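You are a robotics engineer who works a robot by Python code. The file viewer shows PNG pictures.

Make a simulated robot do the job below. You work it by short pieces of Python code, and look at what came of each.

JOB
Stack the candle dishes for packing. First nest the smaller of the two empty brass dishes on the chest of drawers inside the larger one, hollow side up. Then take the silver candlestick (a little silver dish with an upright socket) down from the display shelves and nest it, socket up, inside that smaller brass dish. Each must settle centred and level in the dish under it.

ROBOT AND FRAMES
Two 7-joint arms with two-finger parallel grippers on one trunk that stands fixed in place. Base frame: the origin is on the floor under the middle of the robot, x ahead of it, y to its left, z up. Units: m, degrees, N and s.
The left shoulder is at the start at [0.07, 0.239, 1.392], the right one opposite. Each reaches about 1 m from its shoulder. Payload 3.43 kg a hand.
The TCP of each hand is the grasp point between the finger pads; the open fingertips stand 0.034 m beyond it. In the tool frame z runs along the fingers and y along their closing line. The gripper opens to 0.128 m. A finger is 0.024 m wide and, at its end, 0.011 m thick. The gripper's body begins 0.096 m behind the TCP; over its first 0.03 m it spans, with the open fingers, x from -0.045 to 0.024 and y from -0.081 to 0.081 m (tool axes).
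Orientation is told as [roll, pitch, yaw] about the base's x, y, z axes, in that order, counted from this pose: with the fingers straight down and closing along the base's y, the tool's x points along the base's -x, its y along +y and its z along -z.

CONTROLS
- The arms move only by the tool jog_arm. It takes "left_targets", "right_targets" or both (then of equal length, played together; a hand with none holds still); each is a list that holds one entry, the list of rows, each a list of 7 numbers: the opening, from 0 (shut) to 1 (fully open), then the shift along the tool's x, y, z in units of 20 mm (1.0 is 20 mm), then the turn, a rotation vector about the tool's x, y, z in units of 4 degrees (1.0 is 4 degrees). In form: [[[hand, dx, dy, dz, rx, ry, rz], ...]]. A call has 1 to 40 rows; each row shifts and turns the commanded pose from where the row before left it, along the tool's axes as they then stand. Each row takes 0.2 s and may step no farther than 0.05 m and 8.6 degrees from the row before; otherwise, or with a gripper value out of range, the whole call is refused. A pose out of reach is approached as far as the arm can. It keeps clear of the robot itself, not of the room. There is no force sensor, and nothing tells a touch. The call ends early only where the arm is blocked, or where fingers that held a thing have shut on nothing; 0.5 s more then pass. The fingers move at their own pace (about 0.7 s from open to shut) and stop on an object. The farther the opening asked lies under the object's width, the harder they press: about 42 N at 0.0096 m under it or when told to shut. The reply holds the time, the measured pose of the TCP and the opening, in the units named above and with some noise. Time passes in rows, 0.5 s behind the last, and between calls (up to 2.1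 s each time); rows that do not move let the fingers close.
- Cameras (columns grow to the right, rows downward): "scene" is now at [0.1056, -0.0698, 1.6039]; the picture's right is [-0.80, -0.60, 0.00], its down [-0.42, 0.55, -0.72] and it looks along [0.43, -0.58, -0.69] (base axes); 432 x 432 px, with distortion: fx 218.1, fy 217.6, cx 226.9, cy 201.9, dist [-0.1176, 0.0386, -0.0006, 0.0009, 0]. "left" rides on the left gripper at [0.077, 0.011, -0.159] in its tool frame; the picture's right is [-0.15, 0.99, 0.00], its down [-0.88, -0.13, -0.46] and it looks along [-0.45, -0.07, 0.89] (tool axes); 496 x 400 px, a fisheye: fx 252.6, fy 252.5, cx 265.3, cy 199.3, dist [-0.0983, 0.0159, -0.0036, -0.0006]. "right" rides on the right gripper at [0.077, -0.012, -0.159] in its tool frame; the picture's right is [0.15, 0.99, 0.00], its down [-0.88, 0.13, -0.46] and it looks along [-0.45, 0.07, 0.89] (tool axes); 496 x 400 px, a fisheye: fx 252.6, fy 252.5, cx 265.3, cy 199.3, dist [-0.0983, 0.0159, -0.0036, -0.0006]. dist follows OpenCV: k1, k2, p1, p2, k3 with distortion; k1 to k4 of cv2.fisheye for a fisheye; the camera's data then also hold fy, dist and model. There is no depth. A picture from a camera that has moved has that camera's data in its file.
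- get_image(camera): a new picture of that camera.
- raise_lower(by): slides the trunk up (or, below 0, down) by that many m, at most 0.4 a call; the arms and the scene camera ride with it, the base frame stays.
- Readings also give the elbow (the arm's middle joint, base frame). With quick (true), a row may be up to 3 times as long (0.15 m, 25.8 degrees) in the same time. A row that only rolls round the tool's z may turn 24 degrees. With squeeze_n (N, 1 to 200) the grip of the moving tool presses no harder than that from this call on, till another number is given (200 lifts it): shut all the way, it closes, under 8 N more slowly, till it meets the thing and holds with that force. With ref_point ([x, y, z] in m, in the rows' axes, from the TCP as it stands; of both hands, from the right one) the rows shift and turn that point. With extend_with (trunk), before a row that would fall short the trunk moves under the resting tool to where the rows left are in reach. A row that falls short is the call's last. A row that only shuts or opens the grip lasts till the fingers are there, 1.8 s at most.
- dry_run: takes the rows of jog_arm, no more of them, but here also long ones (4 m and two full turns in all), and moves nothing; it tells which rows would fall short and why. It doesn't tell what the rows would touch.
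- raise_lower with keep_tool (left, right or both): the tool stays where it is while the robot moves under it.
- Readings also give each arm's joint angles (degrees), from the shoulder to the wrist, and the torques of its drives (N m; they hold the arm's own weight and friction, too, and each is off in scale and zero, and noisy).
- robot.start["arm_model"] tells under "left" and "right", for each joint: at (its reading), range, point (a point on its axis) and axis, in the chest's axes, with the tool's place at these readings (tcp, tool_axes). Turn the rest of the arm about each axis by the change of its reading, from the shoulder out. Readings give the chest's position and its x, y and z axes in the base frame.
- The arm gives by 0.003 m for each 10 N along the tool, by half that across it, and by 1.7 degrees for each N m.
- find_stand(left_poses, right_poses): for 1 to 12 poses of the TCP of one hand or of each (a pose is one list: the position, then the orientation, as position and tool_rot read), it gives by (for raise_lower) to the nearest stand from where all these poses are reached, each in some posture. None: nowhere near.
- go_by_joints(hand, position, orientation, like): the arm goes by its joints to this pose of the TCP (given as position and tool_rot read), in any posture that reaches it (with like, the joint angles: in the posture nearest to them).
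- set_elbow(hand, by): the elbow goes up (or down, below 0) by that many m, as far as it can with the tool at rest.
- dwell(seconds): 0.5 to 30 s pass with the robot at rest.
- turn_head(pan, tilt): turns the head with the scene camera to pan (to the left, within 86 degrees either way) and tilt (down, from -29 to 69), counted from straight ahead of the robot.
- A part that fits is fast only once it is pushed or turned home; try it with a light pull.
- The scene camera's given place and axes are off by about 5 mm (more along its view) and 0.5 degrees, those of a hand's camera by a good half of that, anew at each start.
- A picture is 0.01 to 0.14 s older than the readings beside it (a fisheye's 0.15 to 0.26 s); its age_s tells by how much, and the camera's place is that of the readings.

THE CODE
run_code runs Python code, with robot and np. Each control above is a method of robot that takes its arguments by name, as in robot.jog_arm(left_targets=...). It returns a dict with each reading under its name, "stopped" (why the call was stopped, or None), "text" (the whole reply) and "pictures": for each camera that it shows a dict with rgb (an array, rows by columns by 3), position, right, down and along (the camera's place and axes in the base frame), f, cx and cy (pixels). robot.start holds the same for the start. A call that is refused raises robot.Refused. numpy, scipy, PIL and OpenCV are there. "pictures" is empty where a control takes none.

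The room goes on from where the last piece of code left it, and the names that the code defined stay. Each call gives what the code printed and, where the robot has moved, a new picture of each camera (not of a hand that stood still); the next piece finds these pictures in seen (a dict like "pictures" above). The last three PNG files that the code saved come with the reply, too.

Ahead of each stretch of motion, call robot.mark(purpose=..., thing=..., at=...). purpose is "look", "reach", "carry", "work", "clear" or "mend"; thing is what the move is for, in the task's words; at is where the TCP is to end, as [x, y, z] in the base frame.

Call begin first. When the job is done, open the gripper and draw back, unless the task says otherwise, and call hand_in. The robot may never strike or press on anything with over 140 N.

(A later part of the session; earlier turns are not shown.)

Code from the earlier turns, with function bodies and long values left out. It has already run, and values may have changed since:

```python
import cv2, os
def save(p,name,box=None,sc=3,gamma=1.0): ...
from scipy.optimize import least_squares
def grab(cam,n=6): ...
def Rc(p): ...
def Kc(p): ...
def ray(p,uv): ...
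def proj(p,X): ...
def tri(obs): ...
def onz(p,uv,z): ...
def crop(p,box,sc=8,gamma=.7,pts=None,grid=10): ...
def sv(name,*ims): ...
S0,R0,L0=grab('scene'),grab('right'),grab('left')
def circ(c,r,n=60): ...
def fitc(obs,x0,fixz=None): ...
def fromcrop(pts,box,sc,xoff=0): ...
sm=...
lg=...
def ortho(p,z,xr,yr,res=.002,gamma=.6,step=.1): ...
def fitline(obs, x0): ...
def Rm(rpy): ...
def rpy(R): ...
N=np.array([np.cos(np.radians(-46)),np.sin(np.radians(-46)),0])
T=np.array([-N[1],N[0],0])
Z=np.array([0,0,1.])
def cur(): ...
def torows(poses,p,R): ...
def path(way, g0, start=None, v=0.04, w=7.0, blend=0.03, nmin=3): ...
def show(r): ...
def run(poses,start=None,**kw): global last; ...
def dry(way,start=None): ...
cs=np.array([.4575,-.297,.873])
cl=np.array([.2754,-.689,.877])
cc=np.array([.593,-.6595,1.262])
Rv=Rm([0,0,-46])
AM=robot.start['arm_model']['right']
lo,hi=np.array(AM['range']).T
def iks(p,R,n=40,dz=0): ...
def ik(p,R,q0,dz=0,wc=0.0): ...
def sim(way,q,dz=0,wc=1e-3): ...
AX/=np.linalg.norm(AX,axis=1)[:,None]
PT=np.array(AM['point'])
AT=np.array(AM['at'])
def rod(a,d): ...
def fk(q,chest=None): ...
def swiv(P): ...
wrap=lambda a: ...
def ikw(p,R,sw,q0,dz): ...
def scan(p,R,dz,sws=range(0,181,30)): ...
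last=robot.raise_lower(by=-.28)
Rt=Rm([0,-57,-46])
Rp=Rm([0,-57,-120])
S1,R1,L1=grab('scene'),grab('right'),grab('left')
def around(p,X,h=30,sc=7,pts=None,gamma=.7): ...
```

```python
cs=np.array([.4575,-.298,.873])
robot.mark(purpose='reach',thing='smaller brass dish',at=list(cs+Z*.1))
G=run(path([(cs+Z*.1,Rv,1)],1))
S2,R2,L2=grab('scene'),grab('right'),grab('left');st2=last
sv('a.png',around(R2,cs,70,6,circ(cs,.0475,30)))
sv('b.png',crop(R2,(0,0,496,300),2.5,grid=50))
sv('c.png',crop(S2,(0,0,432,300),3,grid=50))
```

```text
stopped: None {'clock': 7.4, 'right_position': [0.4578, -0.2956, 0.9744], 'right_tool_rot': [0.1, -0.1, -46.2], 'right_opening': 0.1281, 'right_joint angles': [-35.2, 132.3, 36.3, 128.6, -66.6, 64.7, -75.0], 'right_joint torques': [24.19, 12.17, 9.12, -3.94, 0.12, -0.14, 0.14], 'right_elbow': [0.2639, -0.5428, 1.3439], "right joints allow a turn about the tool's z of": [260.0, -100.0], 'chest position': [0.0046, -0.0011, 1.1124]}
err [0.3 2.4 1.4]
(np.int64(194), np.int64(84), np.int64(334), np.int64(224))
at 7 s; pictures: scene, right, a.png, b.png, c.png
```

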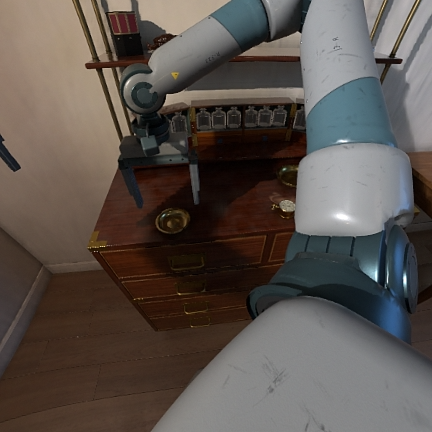

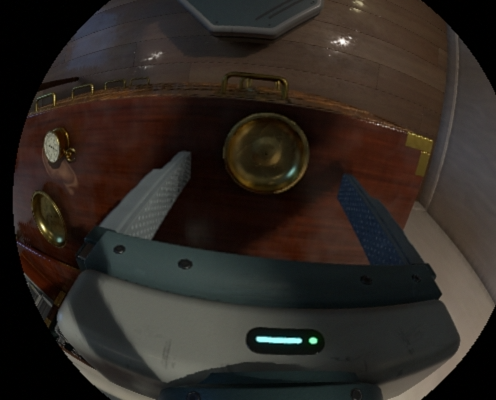

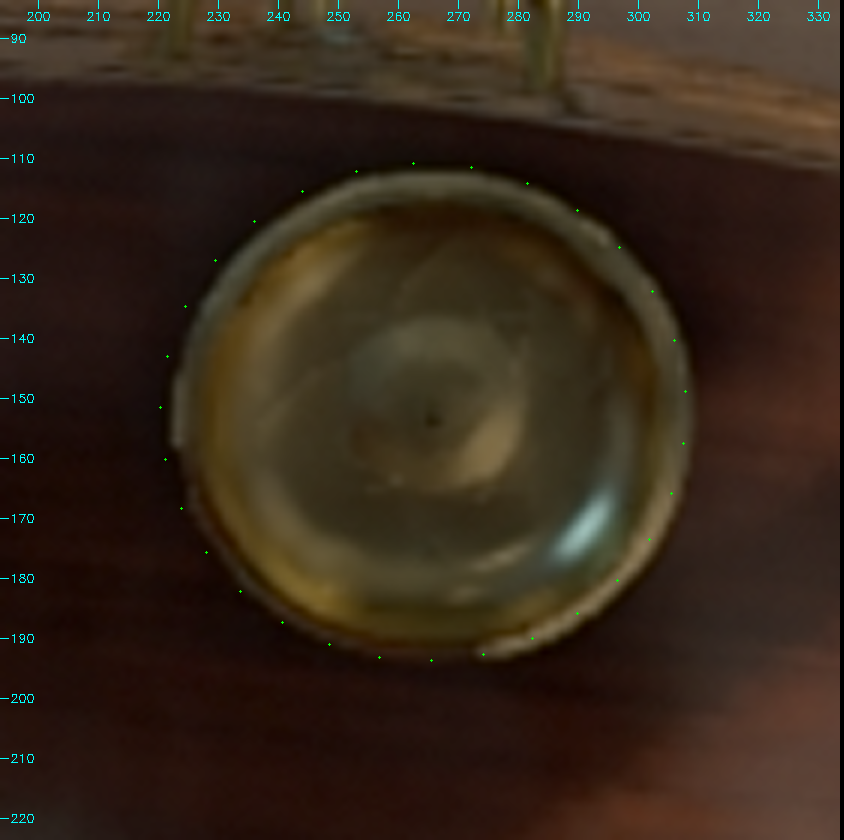

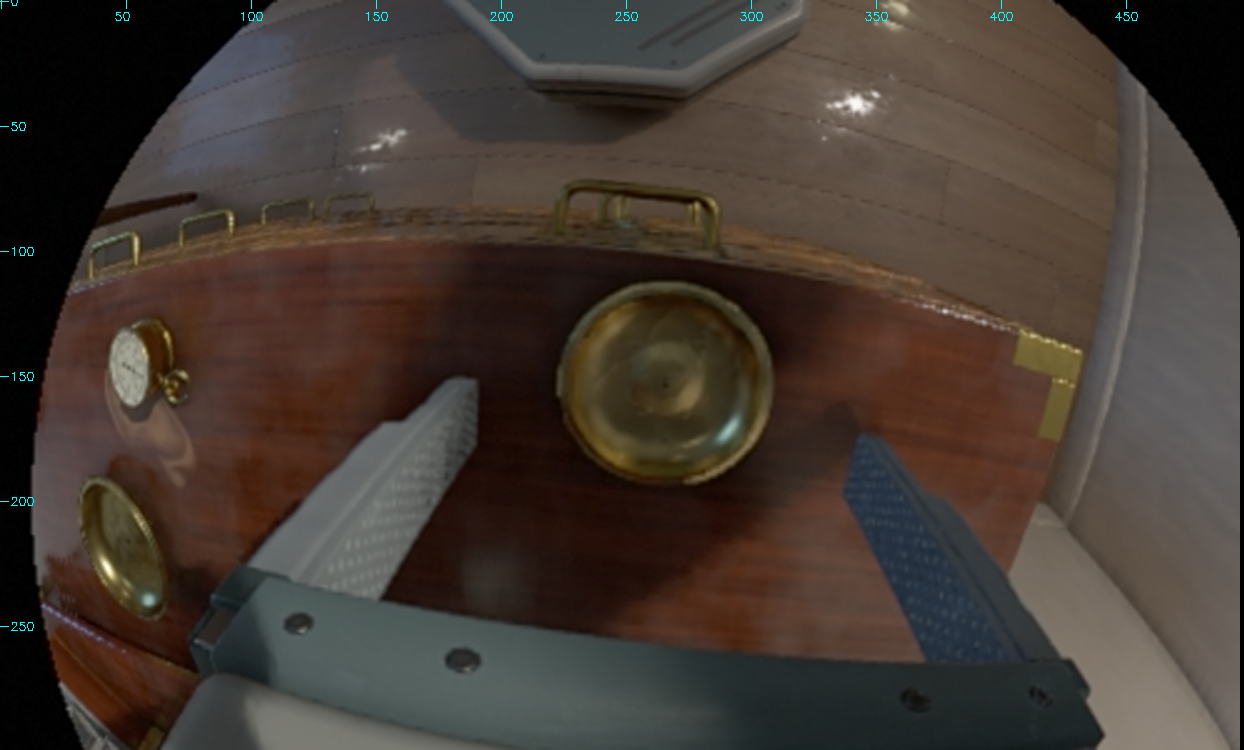

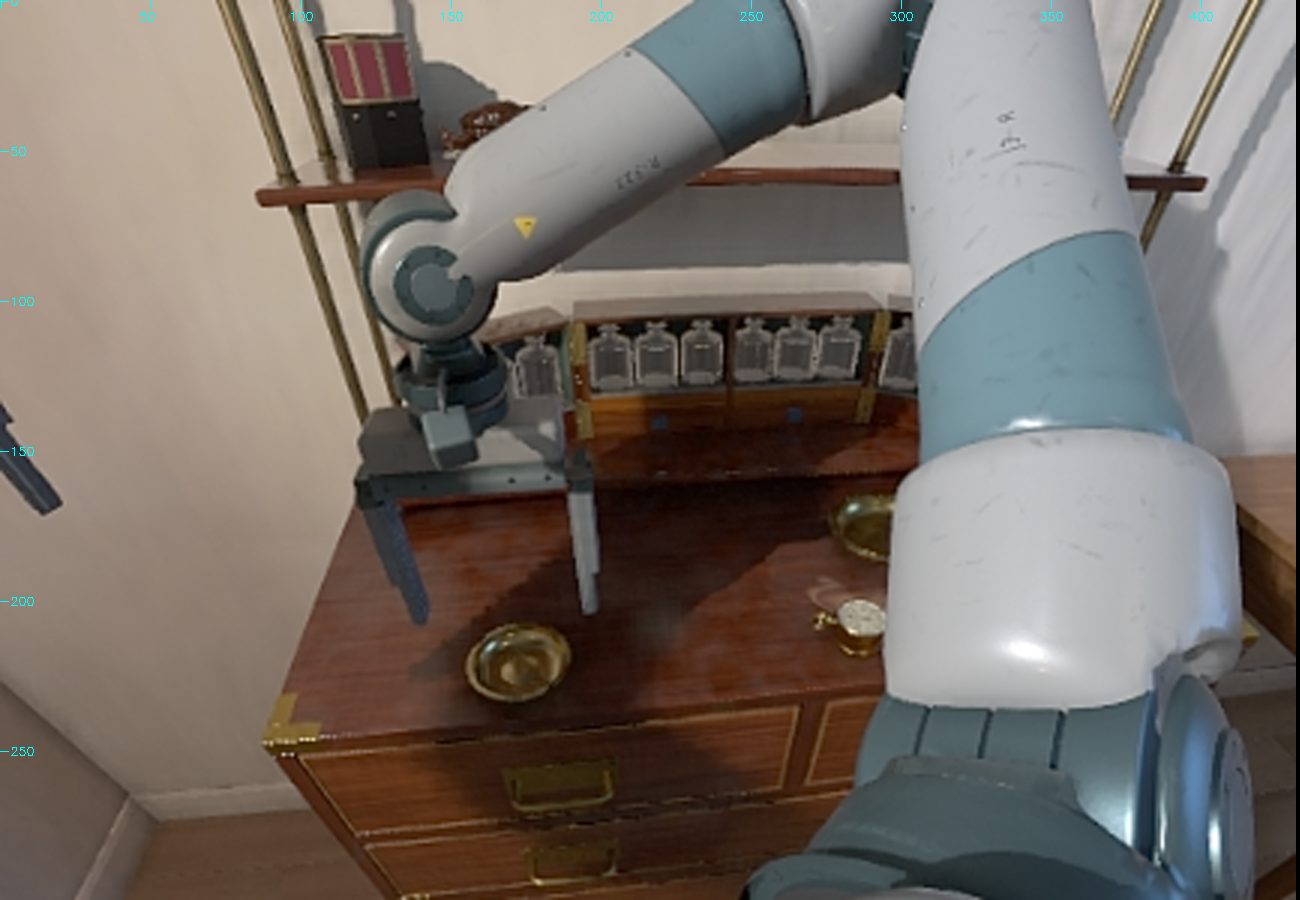

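```python
for i in range(4):
    r=robot.get_image(camera='right');p=r['pictures']['right'];print(p['position'],p['along'],r.get('right_position'),r.get('right_tool_rot'))
p,R=cur()
def tips(p,R,o): return np.array([p+R@[x,s*(o/2+y),.034] for s in(-1,1) for x in(-.012,.012) for y in(0,.011)])
tp=tips(p,R,.128)
sv('a.png',around(R2,tp[:4].mean(0),30,8,tp),around(R2,tp[4:].mean(0),30,8,tp),around(L2,tp.mean(0),55,4,tp))
cn=np.array([.57,-.12,.857])
sv('b.png',around(R2,cn,30,8),around(L1,cn,24,10),around(R0,cn,16,15))
sv('c.png',around(R2,cl,36,12,circ(cl,.065,30)),around(S1,cn,20,12))
```

```text
[ 0.396  -0.2486  1.1328] [ 0.3615 -0.2803 -0.8892] None None
[ 0.396  -0.2486  1.1328] [ 0.3615 -0.2803 -0.8892] None None
[ 0.396  -0.2486  1.1328] [ 0.3615 -0.2803 -0.8892] None None
[ 0.396  -0.2486  1.1328] [ 0.3615 -0.2803 -0.8892] None None
(np.int64(155), np.int64(136), np.int64(215), np.int64(196))
(np.int64(315), np.int64(158), np.int64(375), np.int64(218))
(np.int64(56), np.int64(75), np.int64(166), np.int64(185))
(np.int64(391), np.int64(114), np.int64(451), np.int64(174))
(np.int64(191), np.int64(130), np.int64(239), np.int64(178))
(np.int64(278), np.int64(191), np.int64(310), np.int64(223))
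(np.int64(10), np.int64(183), np.int64(82), np.int64(255))
(np.int64(78), np.int64(225), np.int64(118), np.int64(265))
at 7 s; pictures: a.png, b.png, c.png
```

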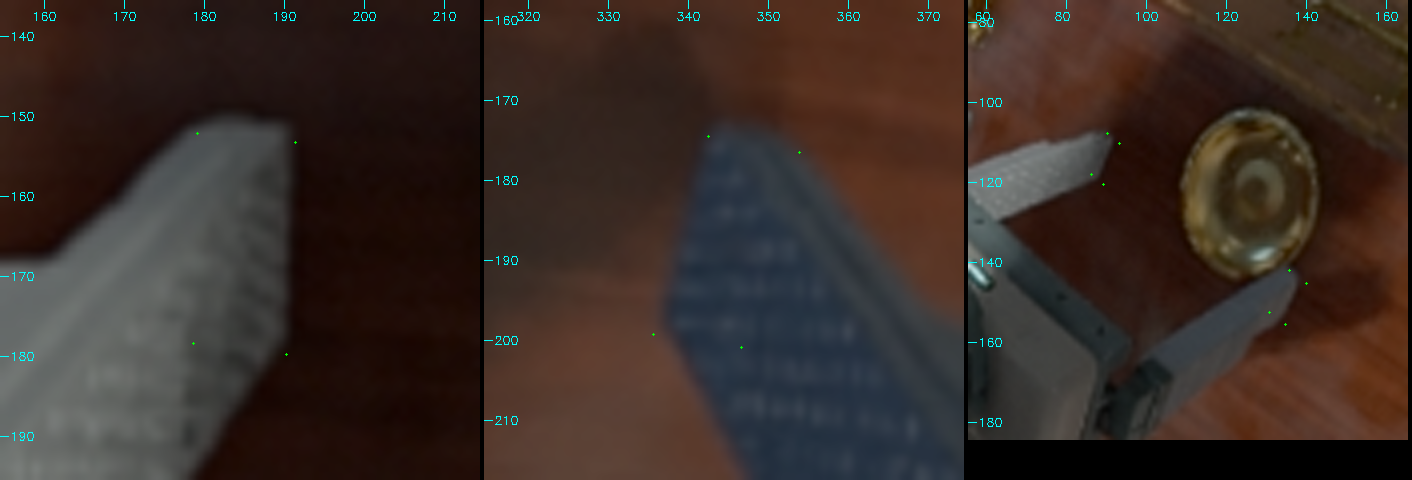

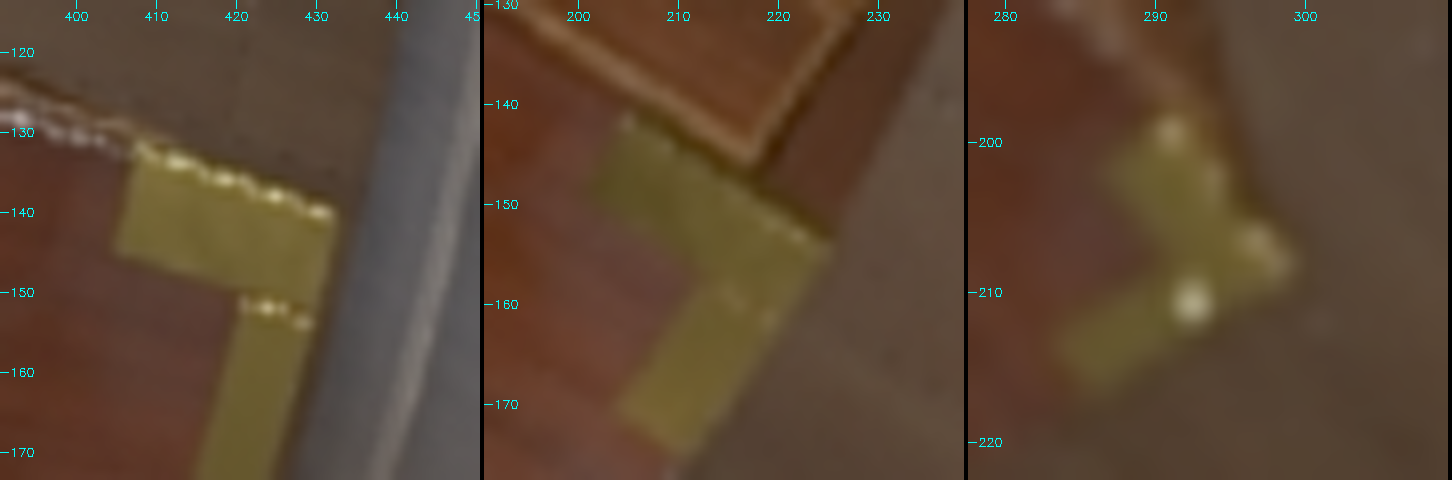

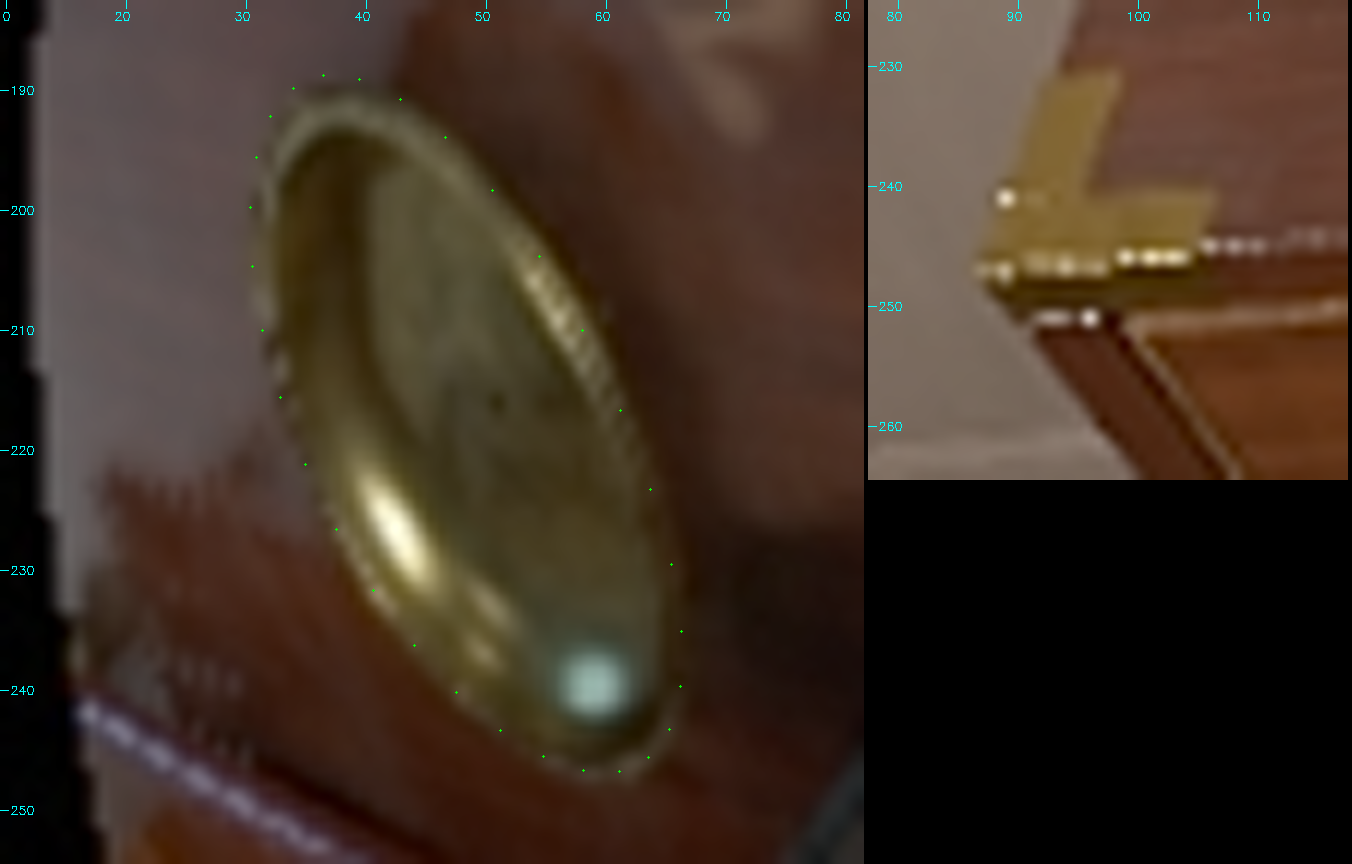

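```python
fc=fromcrop
for p in(S0,S1,S2):p['cam']=0
for p in(R0,R1,R2):p['cam']=1
for p in(L0,L1,L2):p['cam']=2
CIR={'small':[(S0,fc([(80,215),(110,152),(230,97),(310,135),(336,215),(300,295),(200,334),(120,305)],(165,250),10)),
 (R0,fc([(690,93),(790,128),(838,215),(795,325),(690,374),(590,340),(545,230),(590,130)],(223,148),10,454)),
 (L0,fc([(1150,88),(1240,125),(1277,215),(1235,325),(1130,375),(1030,335),(994,245),(1050,130)],(148,83),10,908)),
 (S1,fc([(90,240),(130,175),(230,138),(310,160),(337,215),(295,290),(200,322),(120,300)],(142,188),7)),
 (R1,fc([(670,88),(780,130),(823,225),(780,315),(680,354),(565,310),(519,210),(565,120)],(206,186),7,452)),
 (L1,fc([(1135,76),(1215,118),(1250,220),(1215,328),(1125,377),(1040,330),(1007,225),(1045,122)],(95,91),7,904)),
 (R2,fc([(430,170),(540,192),(620,243),(680,340),(693,410),(660,535),(590,615),(500,657),(330,640),(235,570),(171,420),(205,290),(300,198)],(194,84),6))],
'large':[(S0,fc([(78,215),(110,150),(200,118),(320,155),(383,260),(340,330),(260,353),(130,305)],(258,205),10)),
 (R0,fc([(690,48),(800,100),(842,215),(795,345),(660,420),(560,365),(526,240),(580,105)],(115,86),10,454)),
 (L0,fc([(1150,73),(1215,110),(1234,190),(1200,310),(1110,391),(1050,355),(1028,255),(1070,125)],(57,72),10,908)),
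 (S1,fc([(100,210),(130,167),(205,149),(310,180),(366,250),(335,297),(265,312),(150,283)],(263,143),7)),
 (R1,fc([(695,46),(780,100),(816,220),(785,350),(695,409),(610,355),(573,230),(612,95)],(54,96),7,452)),
 (R2,fc([(345,95),(290,120),(258,230),(280,390),(372,595),(500,735),(615,778),(665,745),(679,640),(622,410),(545,255),(440,135)],(10,183),12))],
'silver':[(S0,fc([(157,340),(200,288),(420,280),(477,325),(420,390),(310,413),(205,395)],(195,108),14)),
 (L0,fc([(880,153),(840,210),(860,350),(930,470),(1010,521),(1057,450),(1020,300),(950,200)],(22,190),14,634))]}
C0={'small':[.4575,-.297,.873,.047],'large':[.275,-.689,.877,.065],'silver':[.5934,-.6595,1.2347,.0433]}
PTS={'A':[(R2,(404.6,145.2)),(L1,(200.5,149)),(R0,(286.4,202.2)),(S1,(106.6,240.2))],
'B':[(R2,(420.4,150.6)),(L1,(212.3,157.2)),(R0,(291,208.3)),(S1,(95.5,240.6))],
'C':[(R2,(432.8,139.5)),(L1,(225.5,154)),(R0,(299.8,208.3)),(S1,(86.4,247.3))],
'D':[(L1,(203.6,171)),(R0,(282.7,213)),(S1,(98.7,230.2))],
'sock':[(S0,fc([(316,195)],(195,108),14)[0]),(L0,fc([(848,432)],(22,190),14,634)[0])],
'shelfL':[(S0,(118.7,157.5)),(S1,(85,63.7))]}
p,R=cur();tt=lambda x,y:p+R@[x,y,.0335]
print([proj(R2,tt(x,y)) for y in(-.064,.064) for x in(.0118,-.0118)]);print([proj(L2,tt(x,-.064)) for x in(.0118,-.0118)])
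KN=[(R2,tt(.0118,-.064),(191,151)),(R2,tt(-.0118,-.064),(190.3,178.5)),(R2,tt(.0118,.064),(342.5,172.5)),(R2,tt(-.0118,.064),(336.7,197.5)),(L2,tt(.0118,-.064),(91.7,109)),(L2,tt(-.0118,-.064),(87.7,119.7))]
def adj(p,e):
    q=dict(p);M=Rc(p);q['position']=p['position']+M@e[:3];M=M@cv2.Rodrigues(np.array(e[3:6]))[0];q['right'],q['down'],q['along']=M.T;return q
def cres(p,uv,c):
    uv=np.array(uv);C=proj(p,circ(c[:3],c[3],360));i=np.argmin(((C[None]-uv[:,None])**2).sum(2),1)
    t=C[(i+1)%360]-C[i-1];t/=np.linalg.norm(t,axis=1)[:,None];d=uv-C[i];r=t[:,0]*d[:,1]-t[:,1]*d[:,0]
    o=C[i]-C.mean(0);return r*np.sign(t[:,0]*o[:,1]-t[:,1]*o[:,0])
def BA():
    global E,SOL,VE
    views={}
    for l in list(CIR.values())+list(PTS.values()):
        for p,_ in l: views[id(p)]=p
    for p,_,_ in KN: views[id(p)]=p
    ids=list(views)
    x0=np.r_[np.zeros(19),np.concatenate([C0[k] for k in CIR]),np.concatenate([tri(v)[0] for v in PTS.values()]),np.zeros(6*len(ids))];n0=len(x0)-6*len(ids)
    def res(x):
        E=x[:18].reshape(3,6);V=x[n0:].reshape(-1,6);A={k:adj(views[k],E[views[k]['cam']]+V[i]) for i,k in enumerate(ids)}
        o=[(E/np.array([[.004,.004,.007]+[.006]*3,[.002,.002,.003]+[.0035]*3,[.002,.002,.003]+[.0035]*3])).ravel(),(V/([.0005]*3+[.0015]*3)).ravel(),[(x[18]-.3)/.2]];j=19
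        for k,l in CIR.items():
            for p,uv in l:o.append((cres(A[id(p)],uv,x[j:j+4])-x[18])/.5)
            j+=4
        for k,l in PTS.items():
            for p,uv in l:o.append((proj(A[id(p)],x[j:j+3])-uv)/.5)
            j+=3
        for p,X,uv in KN:o.append((proj(A[id(p)],X)-uv)/.8)
        return np.concatenate(o)
    r=least_squares(res,x0,x_scale=.001,max_nfev=15);x=r.x;sd=np.sqrt(np.diag(np.linalg.inv(r.jac.T@r.jac)))
    E=x[:18].reshape(3,6);print('E',(E*1000).round(1),'bias',x[18],'rms',np.std(r.fun));j=19;SOL={};VE=dict(zip(ids,x[n0:].reshape(-1,6)))
    for k in CIR:SOL[k]=x[j:j+4];print(k,x[j:j+4].round(4),(sd[j:j+4]*1000).round(1));j+=4
    for k in PTS:SOL[k]=x[j:j+3];print(k,x[j:j+3].round(4),(sd[j:j+3]*1000).round(1));j+=3
BA()
fix=lambda p:adj(p,E[p['cam']]+VE.get(id(p),0))
```

```text
[array([191.2403301 , 153.75280328]), array([190.22011921, 179.8648351 ]), array([342.69601091, 174.936597  ]), array([335.84035338, 199.36679663])]
[array([ 93.17445762, 110.42785598]), array([ 89.22908675, 120.55232388])]
E [[ 1.  -0.1 10.8  0.7 -0.7 -7.7]
 [-0.3  1.6  0.3 -2.6  0.9  0.1]
 [-0.6  1.1  4.5 -0.9  0.4  0.5]] bias 0.26962661526617515 rms 0.5268218546303098
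small [ 0.4605 -0.2982  0.8731  0.047 ] [0.6 0.5 1.7 0.4]
large [ 0.279  -0.6875  0.8781  0.0634] [1.  1.5 1.7 0.5]
silver [ 0.5965 -0.6623  1.2296  0.042 ] [2.4 4.3 2.8 0.9]
A [ 0.5574 -0.1472  0.8587] [1.3 0.9 2.3]
B [ 0.5788 -0.1269  0.8593] [1.5 0.9 2.3]
C [ 0.5763 -0.099   0.8604] [1.4 1.  2.3]
D [ 0.6048 -0.1518  0.8583] [2.  1.1 3.2]
sock [ 0.5956 -0.6616  1.2684] [2.9 5.5 3.4]
shelfL [ 0.7631 -0.3442  1.2137] [5.8 2.8 2.5]
at 7 s; pictures: none, as the robot has not moved
```

```python
cs=SOL['small'][:3].copy();cl=SOL['large'][:3].copy()
tg=np.array([cs[0],cs[1],.9055])
robot.mark(purpose='reach',thing='smaller brass dish',at=list(tg))
run(path([(tg,Rv,.83)],1,v=.02))
def grabs(n=6):
    o=[grab(c,n) for c in('scene','right','left')]
    for i,p in enumerate(o):p['cam']=i;p['tcp']=cur()
    return o
S3,R3,L3=grabs()
p,R=cur();tp=tips(p,R,last['right_opening']);ov=np.r_[tp,circ(cs,.047,24)]
sv('a.png',around(fix(R3),cs,85,6,ov))
sv('b.png',around(fix(L3),cs,35,10,ov),around(fix(S3),cs,35,10,ov))
```

```text
stopped: None {'clock': 9.4, 'right_position': [0.4604, -0.2994, 0.906], 'right_tool_rot': [-0.1, 0.3, -45.7], 'right_opening': 0.1051, 'right_joint angles': [-42.6, 133.0, 32.8, 129.8, -75.7, 57.7, -71.5], 'right_joint torques': [24.75, 10.25, 8.74, -2.82, 0.0, -0.2, 0.07], 'right_elbow': [0.3007, -0.5405, 1.3197], "right joints allow a turn about the tool's z of": [250.0, -100.0], 'chest position': [0.0048, -0.0012, 1.1124]}
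err [-0.1 -1.2  0.5]
(np.int64(183), np.int64(89), np.int64(353), np.int64(259))
(np.int64(90), np.int64(88), np.int64(160), np.int64(158))
(np.int64(137), np.int64(185), np.int64(207), np.int64(255))
at 9 s; pictures: scene, right, a.png, b.png
```

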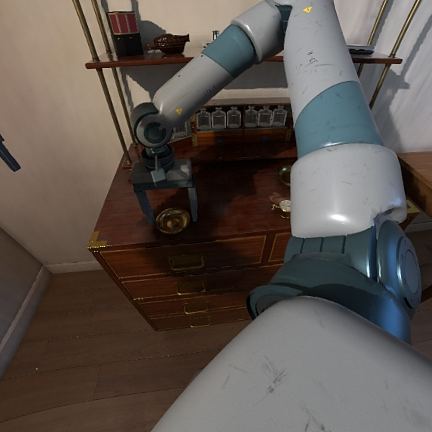

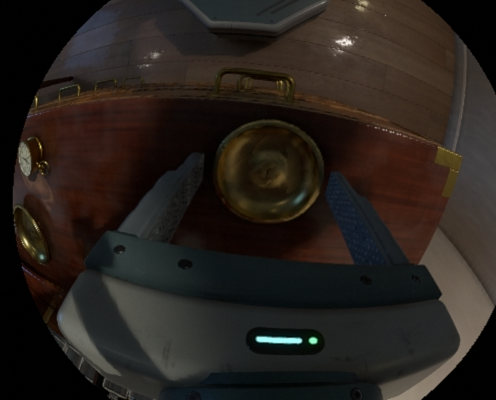

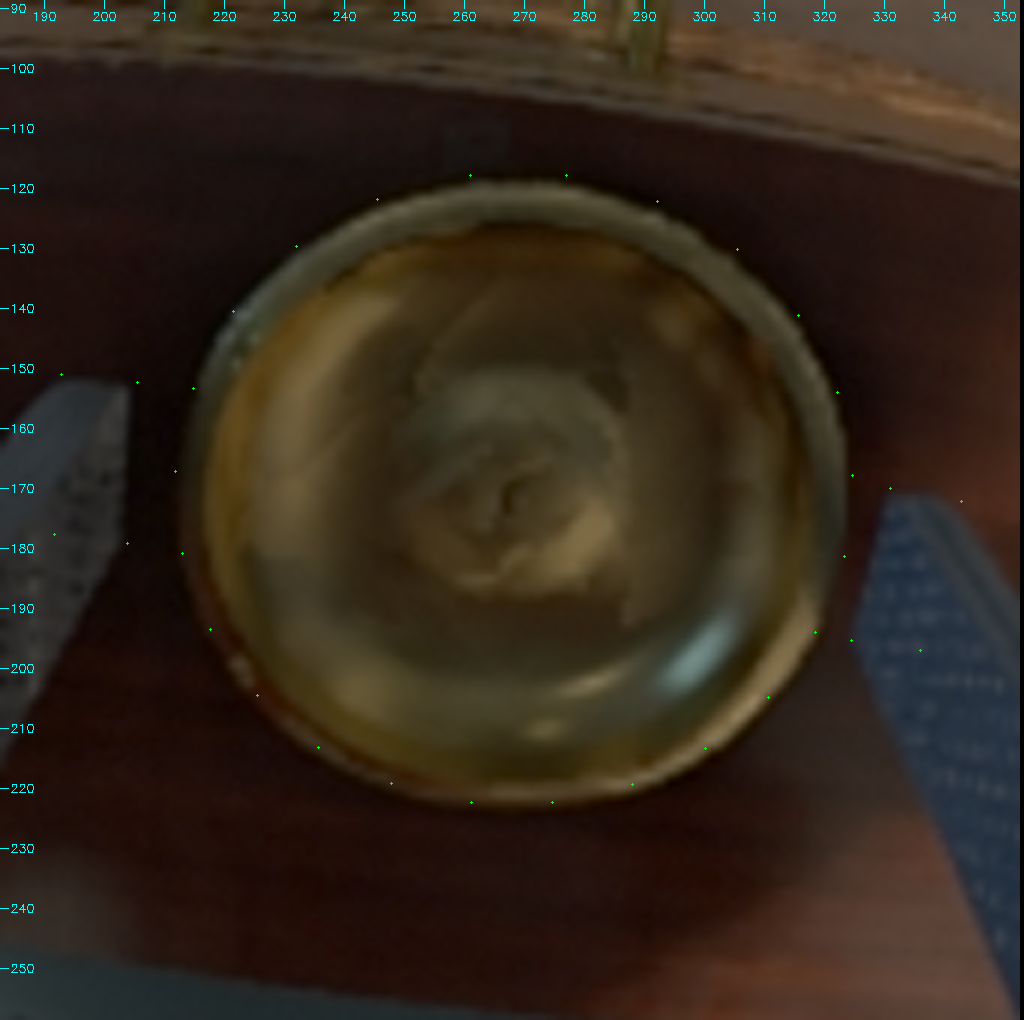

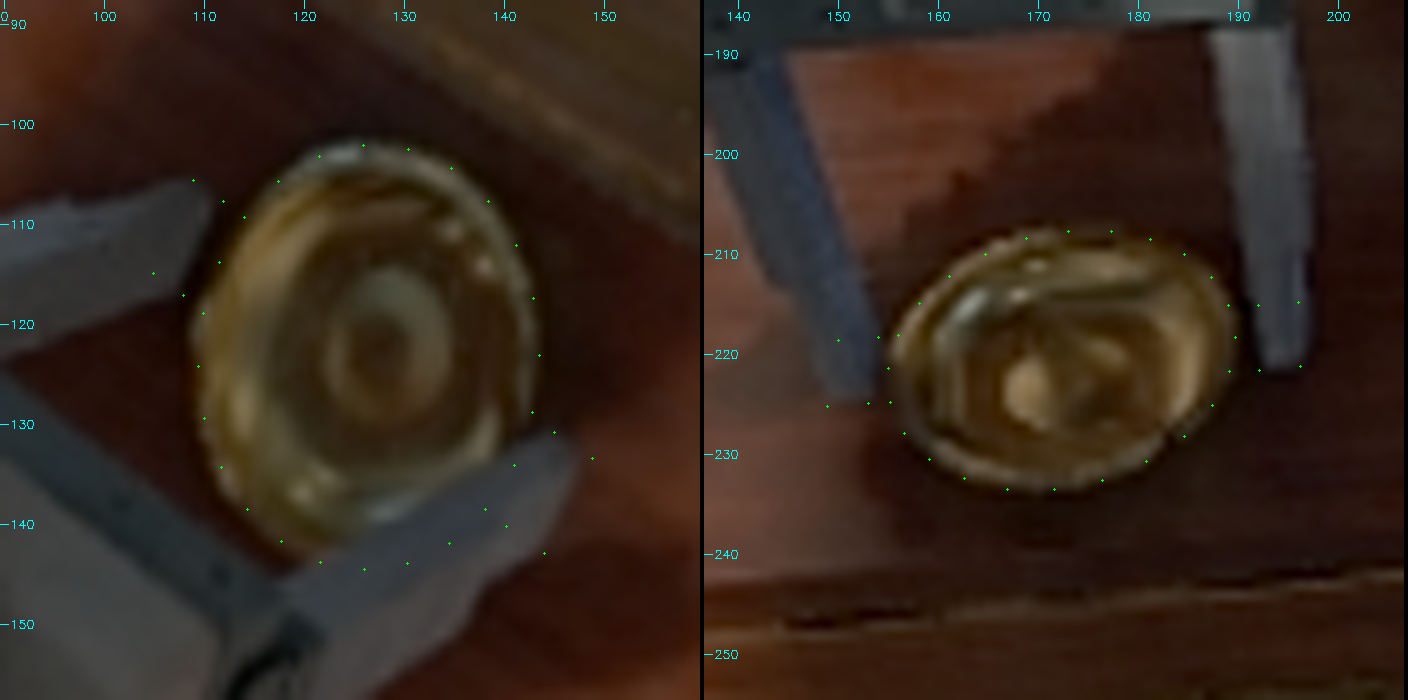

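```python
CIR['small'].append((R3,fc([(520,179),(660,207),(735,255),(800,325),(847,470),(820,630),(765,700),(630,788),(510,808),(390,787),(255,697),(181,510),(197,385),(235,312),(378,205)],(183,89),6)))
BA();cs=SOL['small'][:3].copy();cl=SOL['large'][:3].copy()
tg=np.array([cs[0],cs[1],min(.902,cs[2]+.034-.005)]);print(tg)
robot.mark(purpose='reach',thing='smaller brass dish',at=list(tg))
run(path([(tg,Rv,.83)],.83,nmin=2)+[(tg,Rv,0)],squeeze_n=14)
S4,R4,L4=grabs()
p,R=cur();tp=tips(p,R,last['right_opening']);ov=np.r_[tp,circ(cs,.047,24)]
sv('a.png',around(fix(R4),cs,85,6,ov))
sv('b.png',around(fix(L4),cs,35,10,ov),around(fix(S4),cs,35,10,ov))
```

```text
E [[ 1.1  0.2 10.4  0.9 -0.7 -7.9]
 [-0.3  1.3 -0.  -2.9  0.8  0.1]
 [-0.3  1.2  4.5 -1.1  0.3  0.5]] bias 0.30392235213845115 rms 0.5359691852446696
small [ 0.4607 -0.2984  0.8723  0.0469] [0.6 0.5 1.6 0.4]
large [ 0.2789 -0.6879  0.8779  0.0634] [1.  1.5 1.6 0.5]
silver [ 0.5967 -0.6626  1.2296  0.0419] [2.4 4.3 2.8 0.9]
A [ 0.5578 -0.1471  0.8581] [1.3 0.8 2.3]
B [ 0.5792 -0.1267  0.8587] [1.4 0.9 2.3]
C [ 0.5767 -0.0988  0.8598] [1.4 1.  2.3]
D [ 0.6053 -0.1517  0.8576] [2.  1.1 3.2]
sock [ 0.5958 -0.6619  1.2684] [2.9 5.5 3.4]
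shelfL [ 0.7632 -0.3441  1.2137] [5.8 2.8 2.5]
[ 0.46073216 -0.29839329  0.90130096]
stopped: None {'clock': 11.6, 'right_position': [0.4599, -0.2982, 0.9002], 'right_tool_rot': [-0.2, -0.2, -46.2], 'right_opening': 0.0911, 'right_joint angles': [-43.2, 133.6, 32.5, 130.1, -76.9, 57.0, -69.8], 'right_joint torques': [25.87, 10.84, 7.99, -2.0, -0.04, -0.18, 0.11], 'right_elbow': [0.3028, -0.5365, 1.3183], "right joints allow a turn about the tool's z of": [250.0, -100.0], 'chest position': [0.0048, -0.0013, 1.1124]}
err [-0.8  0.2 -1.1]
(np.int64(181), np.int64(93), np.int64(351), np.int64(263))
(np.int64(91), np.int64(88), np.int64(161), np.int64(158))
(np.int64(137), np.int64(185), np.int64(207), np.int64(255))
at 12 s; pictures: scene, right, a.png, b.png
```

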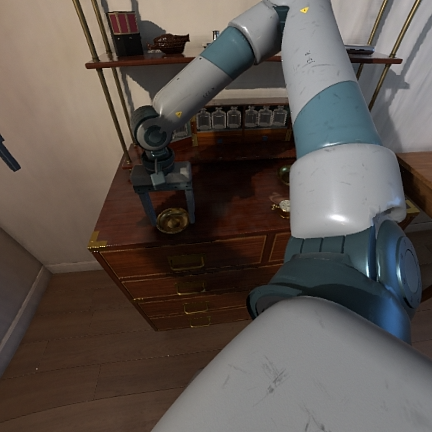

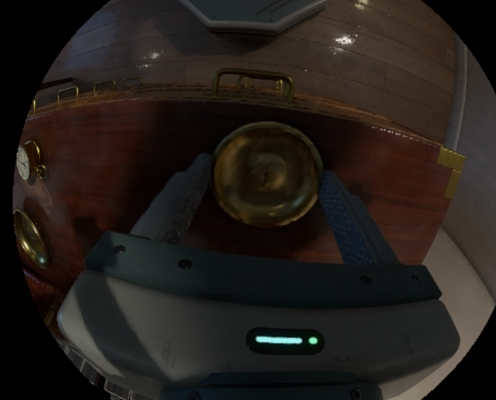

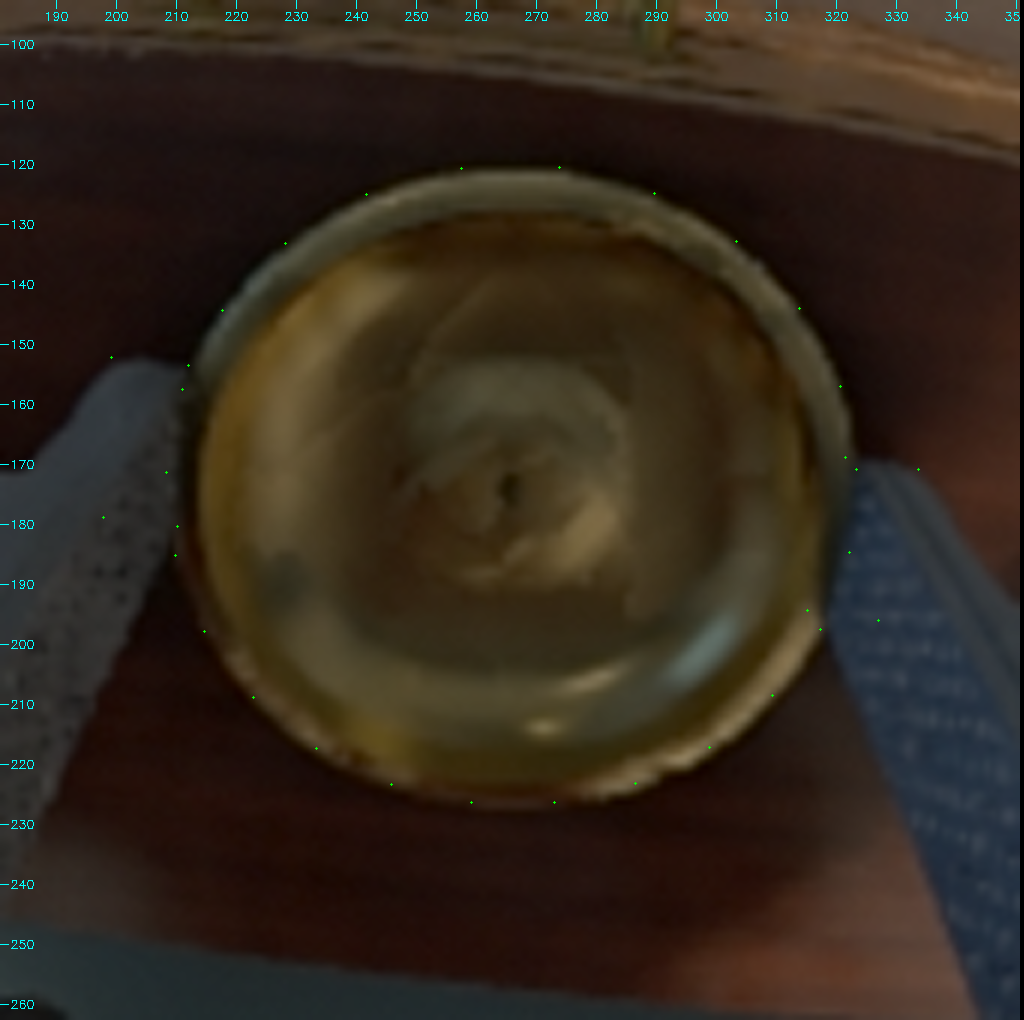

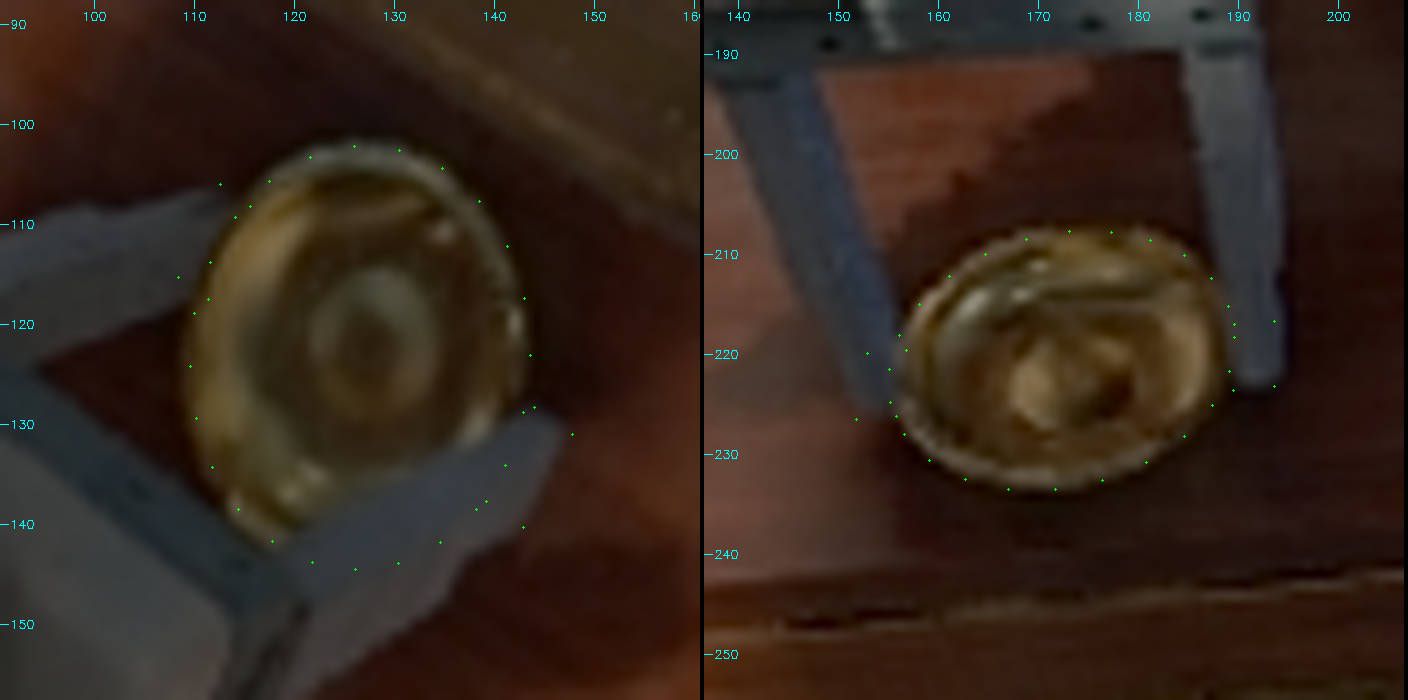

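```python
tg=np.array([cl[0],cl[1],.975])
robot.mark(purpose='carry',thing='smaller brass dish',at=[cl[0],cl[1],.908])
p,R=cur();zg=p[2]
run(path([(p+Z*.085,Rv,0),(tg+Z*.015+T*.05-N*.02,Rv,0),(tg,Rv,0)],0,v=.036,blend=.04))
S5,R5,L5=grabs()
p,R=cur();ov=np.r_[circ(p-Z*.028,.047,24),circ(cl,.0634,40)]
sv('a.png',around(fix(R5),cl+Z*.02,85,6,ov))
sv('b.png',crop(S5,(80,0,432,260),3.5,grid=50))
```

```text
stopped: None {'clock': 16.1, 'right_position': [0.279, -0.6884, 0.9764], 'right_tool_rot': [0.3, 0.3, -46.1], 'right_opening': 0.0911, 'right_joint angles': [-65.2, 71.1, 90.9, 109.1, -89.4, 115.4, -133.6], 'right_joint torques': [2.49, 12.54, 11.05, 1.09, -0.07, -0.09, 0.13], 'right_elbow': [-0.028, -0.6527, 1.0676], "right joints allow a turn about the tool's z of": [300.0, -30.0], 'chest position': [0.0034, -0.0023, 1.1119]}
err [ 0.1 -0.5  1.4]
(np.int64(182), np.int64(73), np.int64(352), np.int64(243))
at 16 s; pictures: scene, right, a.png, b.png
```

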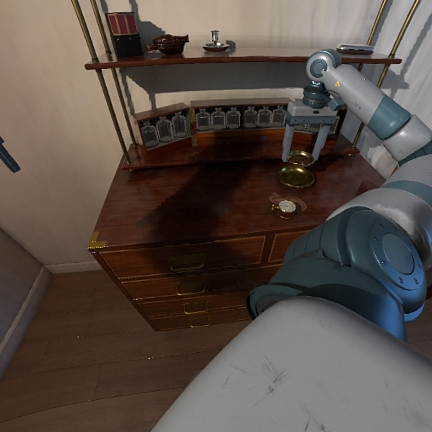

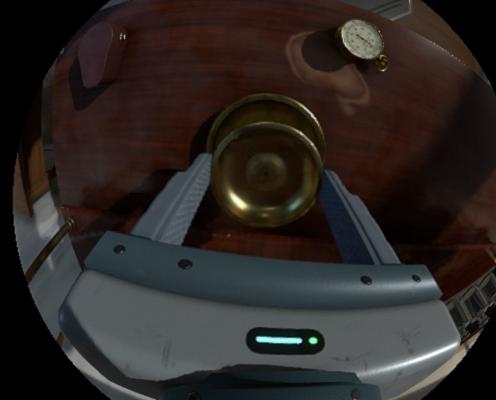

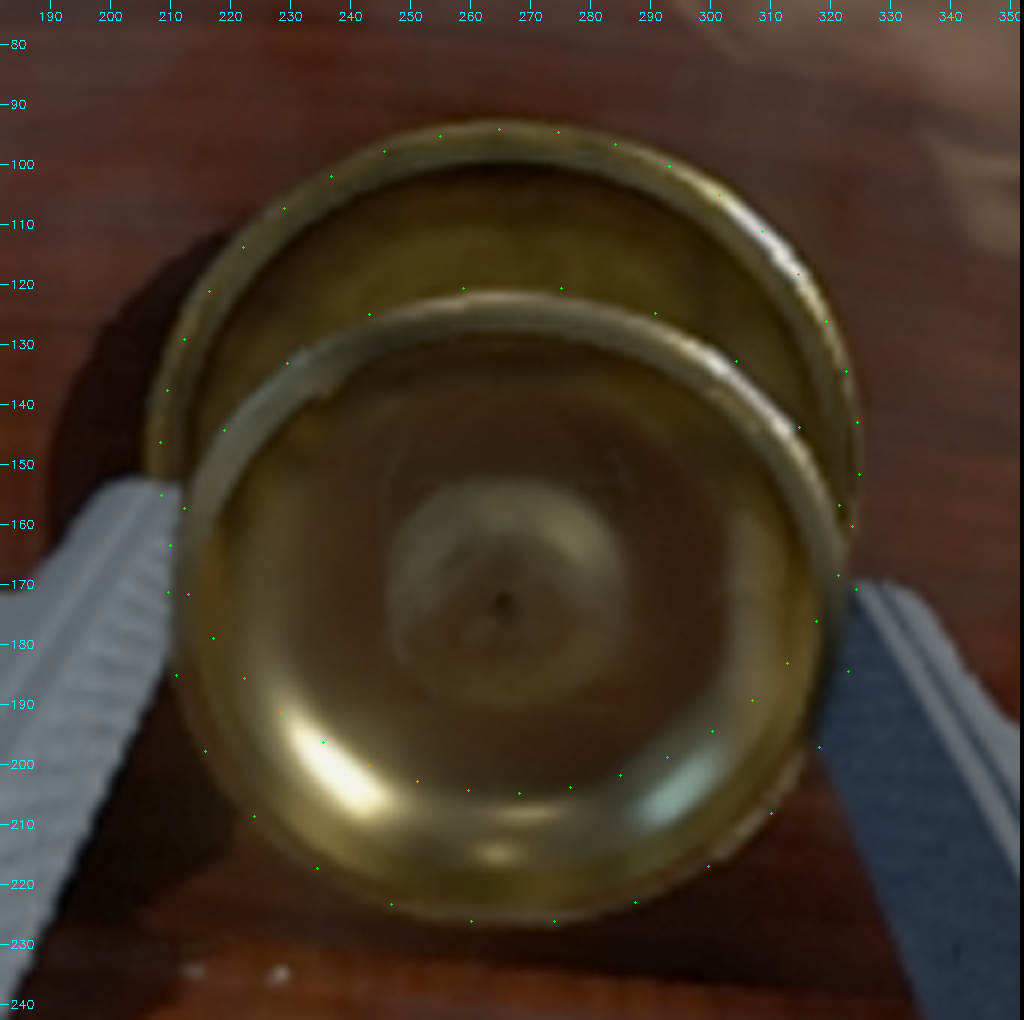

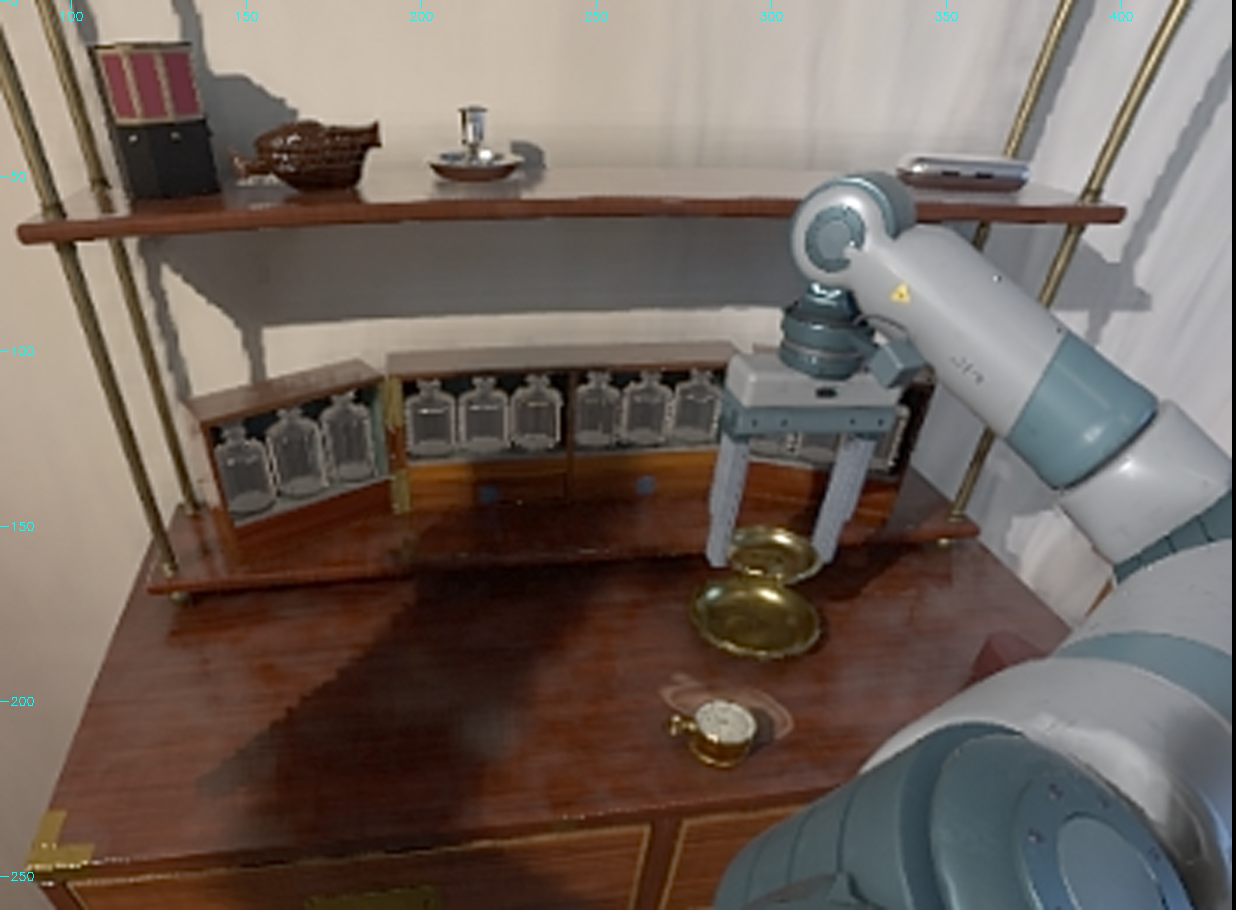

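```python
CIR['large'].append((R5,fc([(146,450),(158,360),(205,270),(280,190),(380,138),(500,119),(610,135),(720,187),(805,268),(850,360),(864,450),(856,520)],(182,73),6)))
BA();cl=SOL['large'][:3].copy()
p,R=cur()
hs=fitc([(fix(R5),fc([(505,290),(370,318),(287,362),(215,440),(170,620),(205,760),(315,877),(500,929),(640,903),(775,812),(840,510),(800,425),(735,362),(650,317)],(182,73),6))],list(p-Z*.028)+[.047],fixz=p[2]-.028);print(hs,hs[0][:3]-p)
dn=np.array([cl[0],cl[1],.91]);cc=np.array([.596,-.662,1.258])
dry([(dn,Rv,0),(dn+Z*.06,Rv,1),(cc-N*.19+Z*.02,Rt,1),(cc,Rt,1),(cc-N*.19+Z*.02,Rt,1),(cl+Z*.12,Rp,1),(cl+Z*.04,Rp,1)])
sv('a.png',around(fix(S5),cc-Z*.015,22,20,np.r_[circ(SOL['silver'][:3],.042,24),[SOL['sock']]]))
sv('b.png',around(fix(S5),cl+Z*.03,32,14,np.r_[circ(cl,SOL['large'][3],24),circ(hs[0][:3],hs[0][3],24),tips(p,R,.093)]))
```

```text
E [[ 0.6  0.5  9.6  1.3  0.5 -8.2]
 [ 0.3  1.3  0.2 -3.  -0.9  0.8]
 [ 0.2  1.6  4.4 -1.2 -0.3  1.2]] bias 0.15325606755229765 rms 0.560352950384829
small [ 0.4611 -0.2988  0.8711  0.0473] [0.6 0.5 1.5 0.3]
large [ 0.278  -0.6878  0.8789  0.0643] [0.7 0.8 1.3 0.4]
silver [ 0.5965 -0.6628  1.2299  0.0427] [2.3 4.2 2.8 0.9]
A [ 0.5585 -0.1472  0.8569] [1.3 0.8 2.2]
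B [ 0.58   -0.1268  0.8575] [1.4 0.9 2.3]
C [ 0.5776 -0.0988  0.8585] [1.4 1.  2.3]
D [ 0.6063 -0.1519  0.8561] [2.  1.1 3.2]
sock [ 0.5955 -0.6619  1.2689] [2.9 5.4 3.4]
shelfL [ 0.7633 -0.3439  1.2138] [5.8 2.8 2.5]
(array([ 0.2799, -0.6885,  0.9485,  0.0471]), np.float64(0.4)) [ 0.0009 -0.0001 -0.0279]
right hand would fall short: row 3, 4 (row 3: joint 1, 6 at its end (1 is at the shoulder); short by 0.261 m and 38.0 degrees; another posture of the arm reaches the last pose; with extend_with the robot looks for a place from which the rows are in reach)
(np.int64(193), np.int64(18), np.int64(237), np.int64(62))
(np.int64(265), np.int64(136), np.int64(329), np.int64(200))
at 16 s; pictures: scene, a.png, b.png
```

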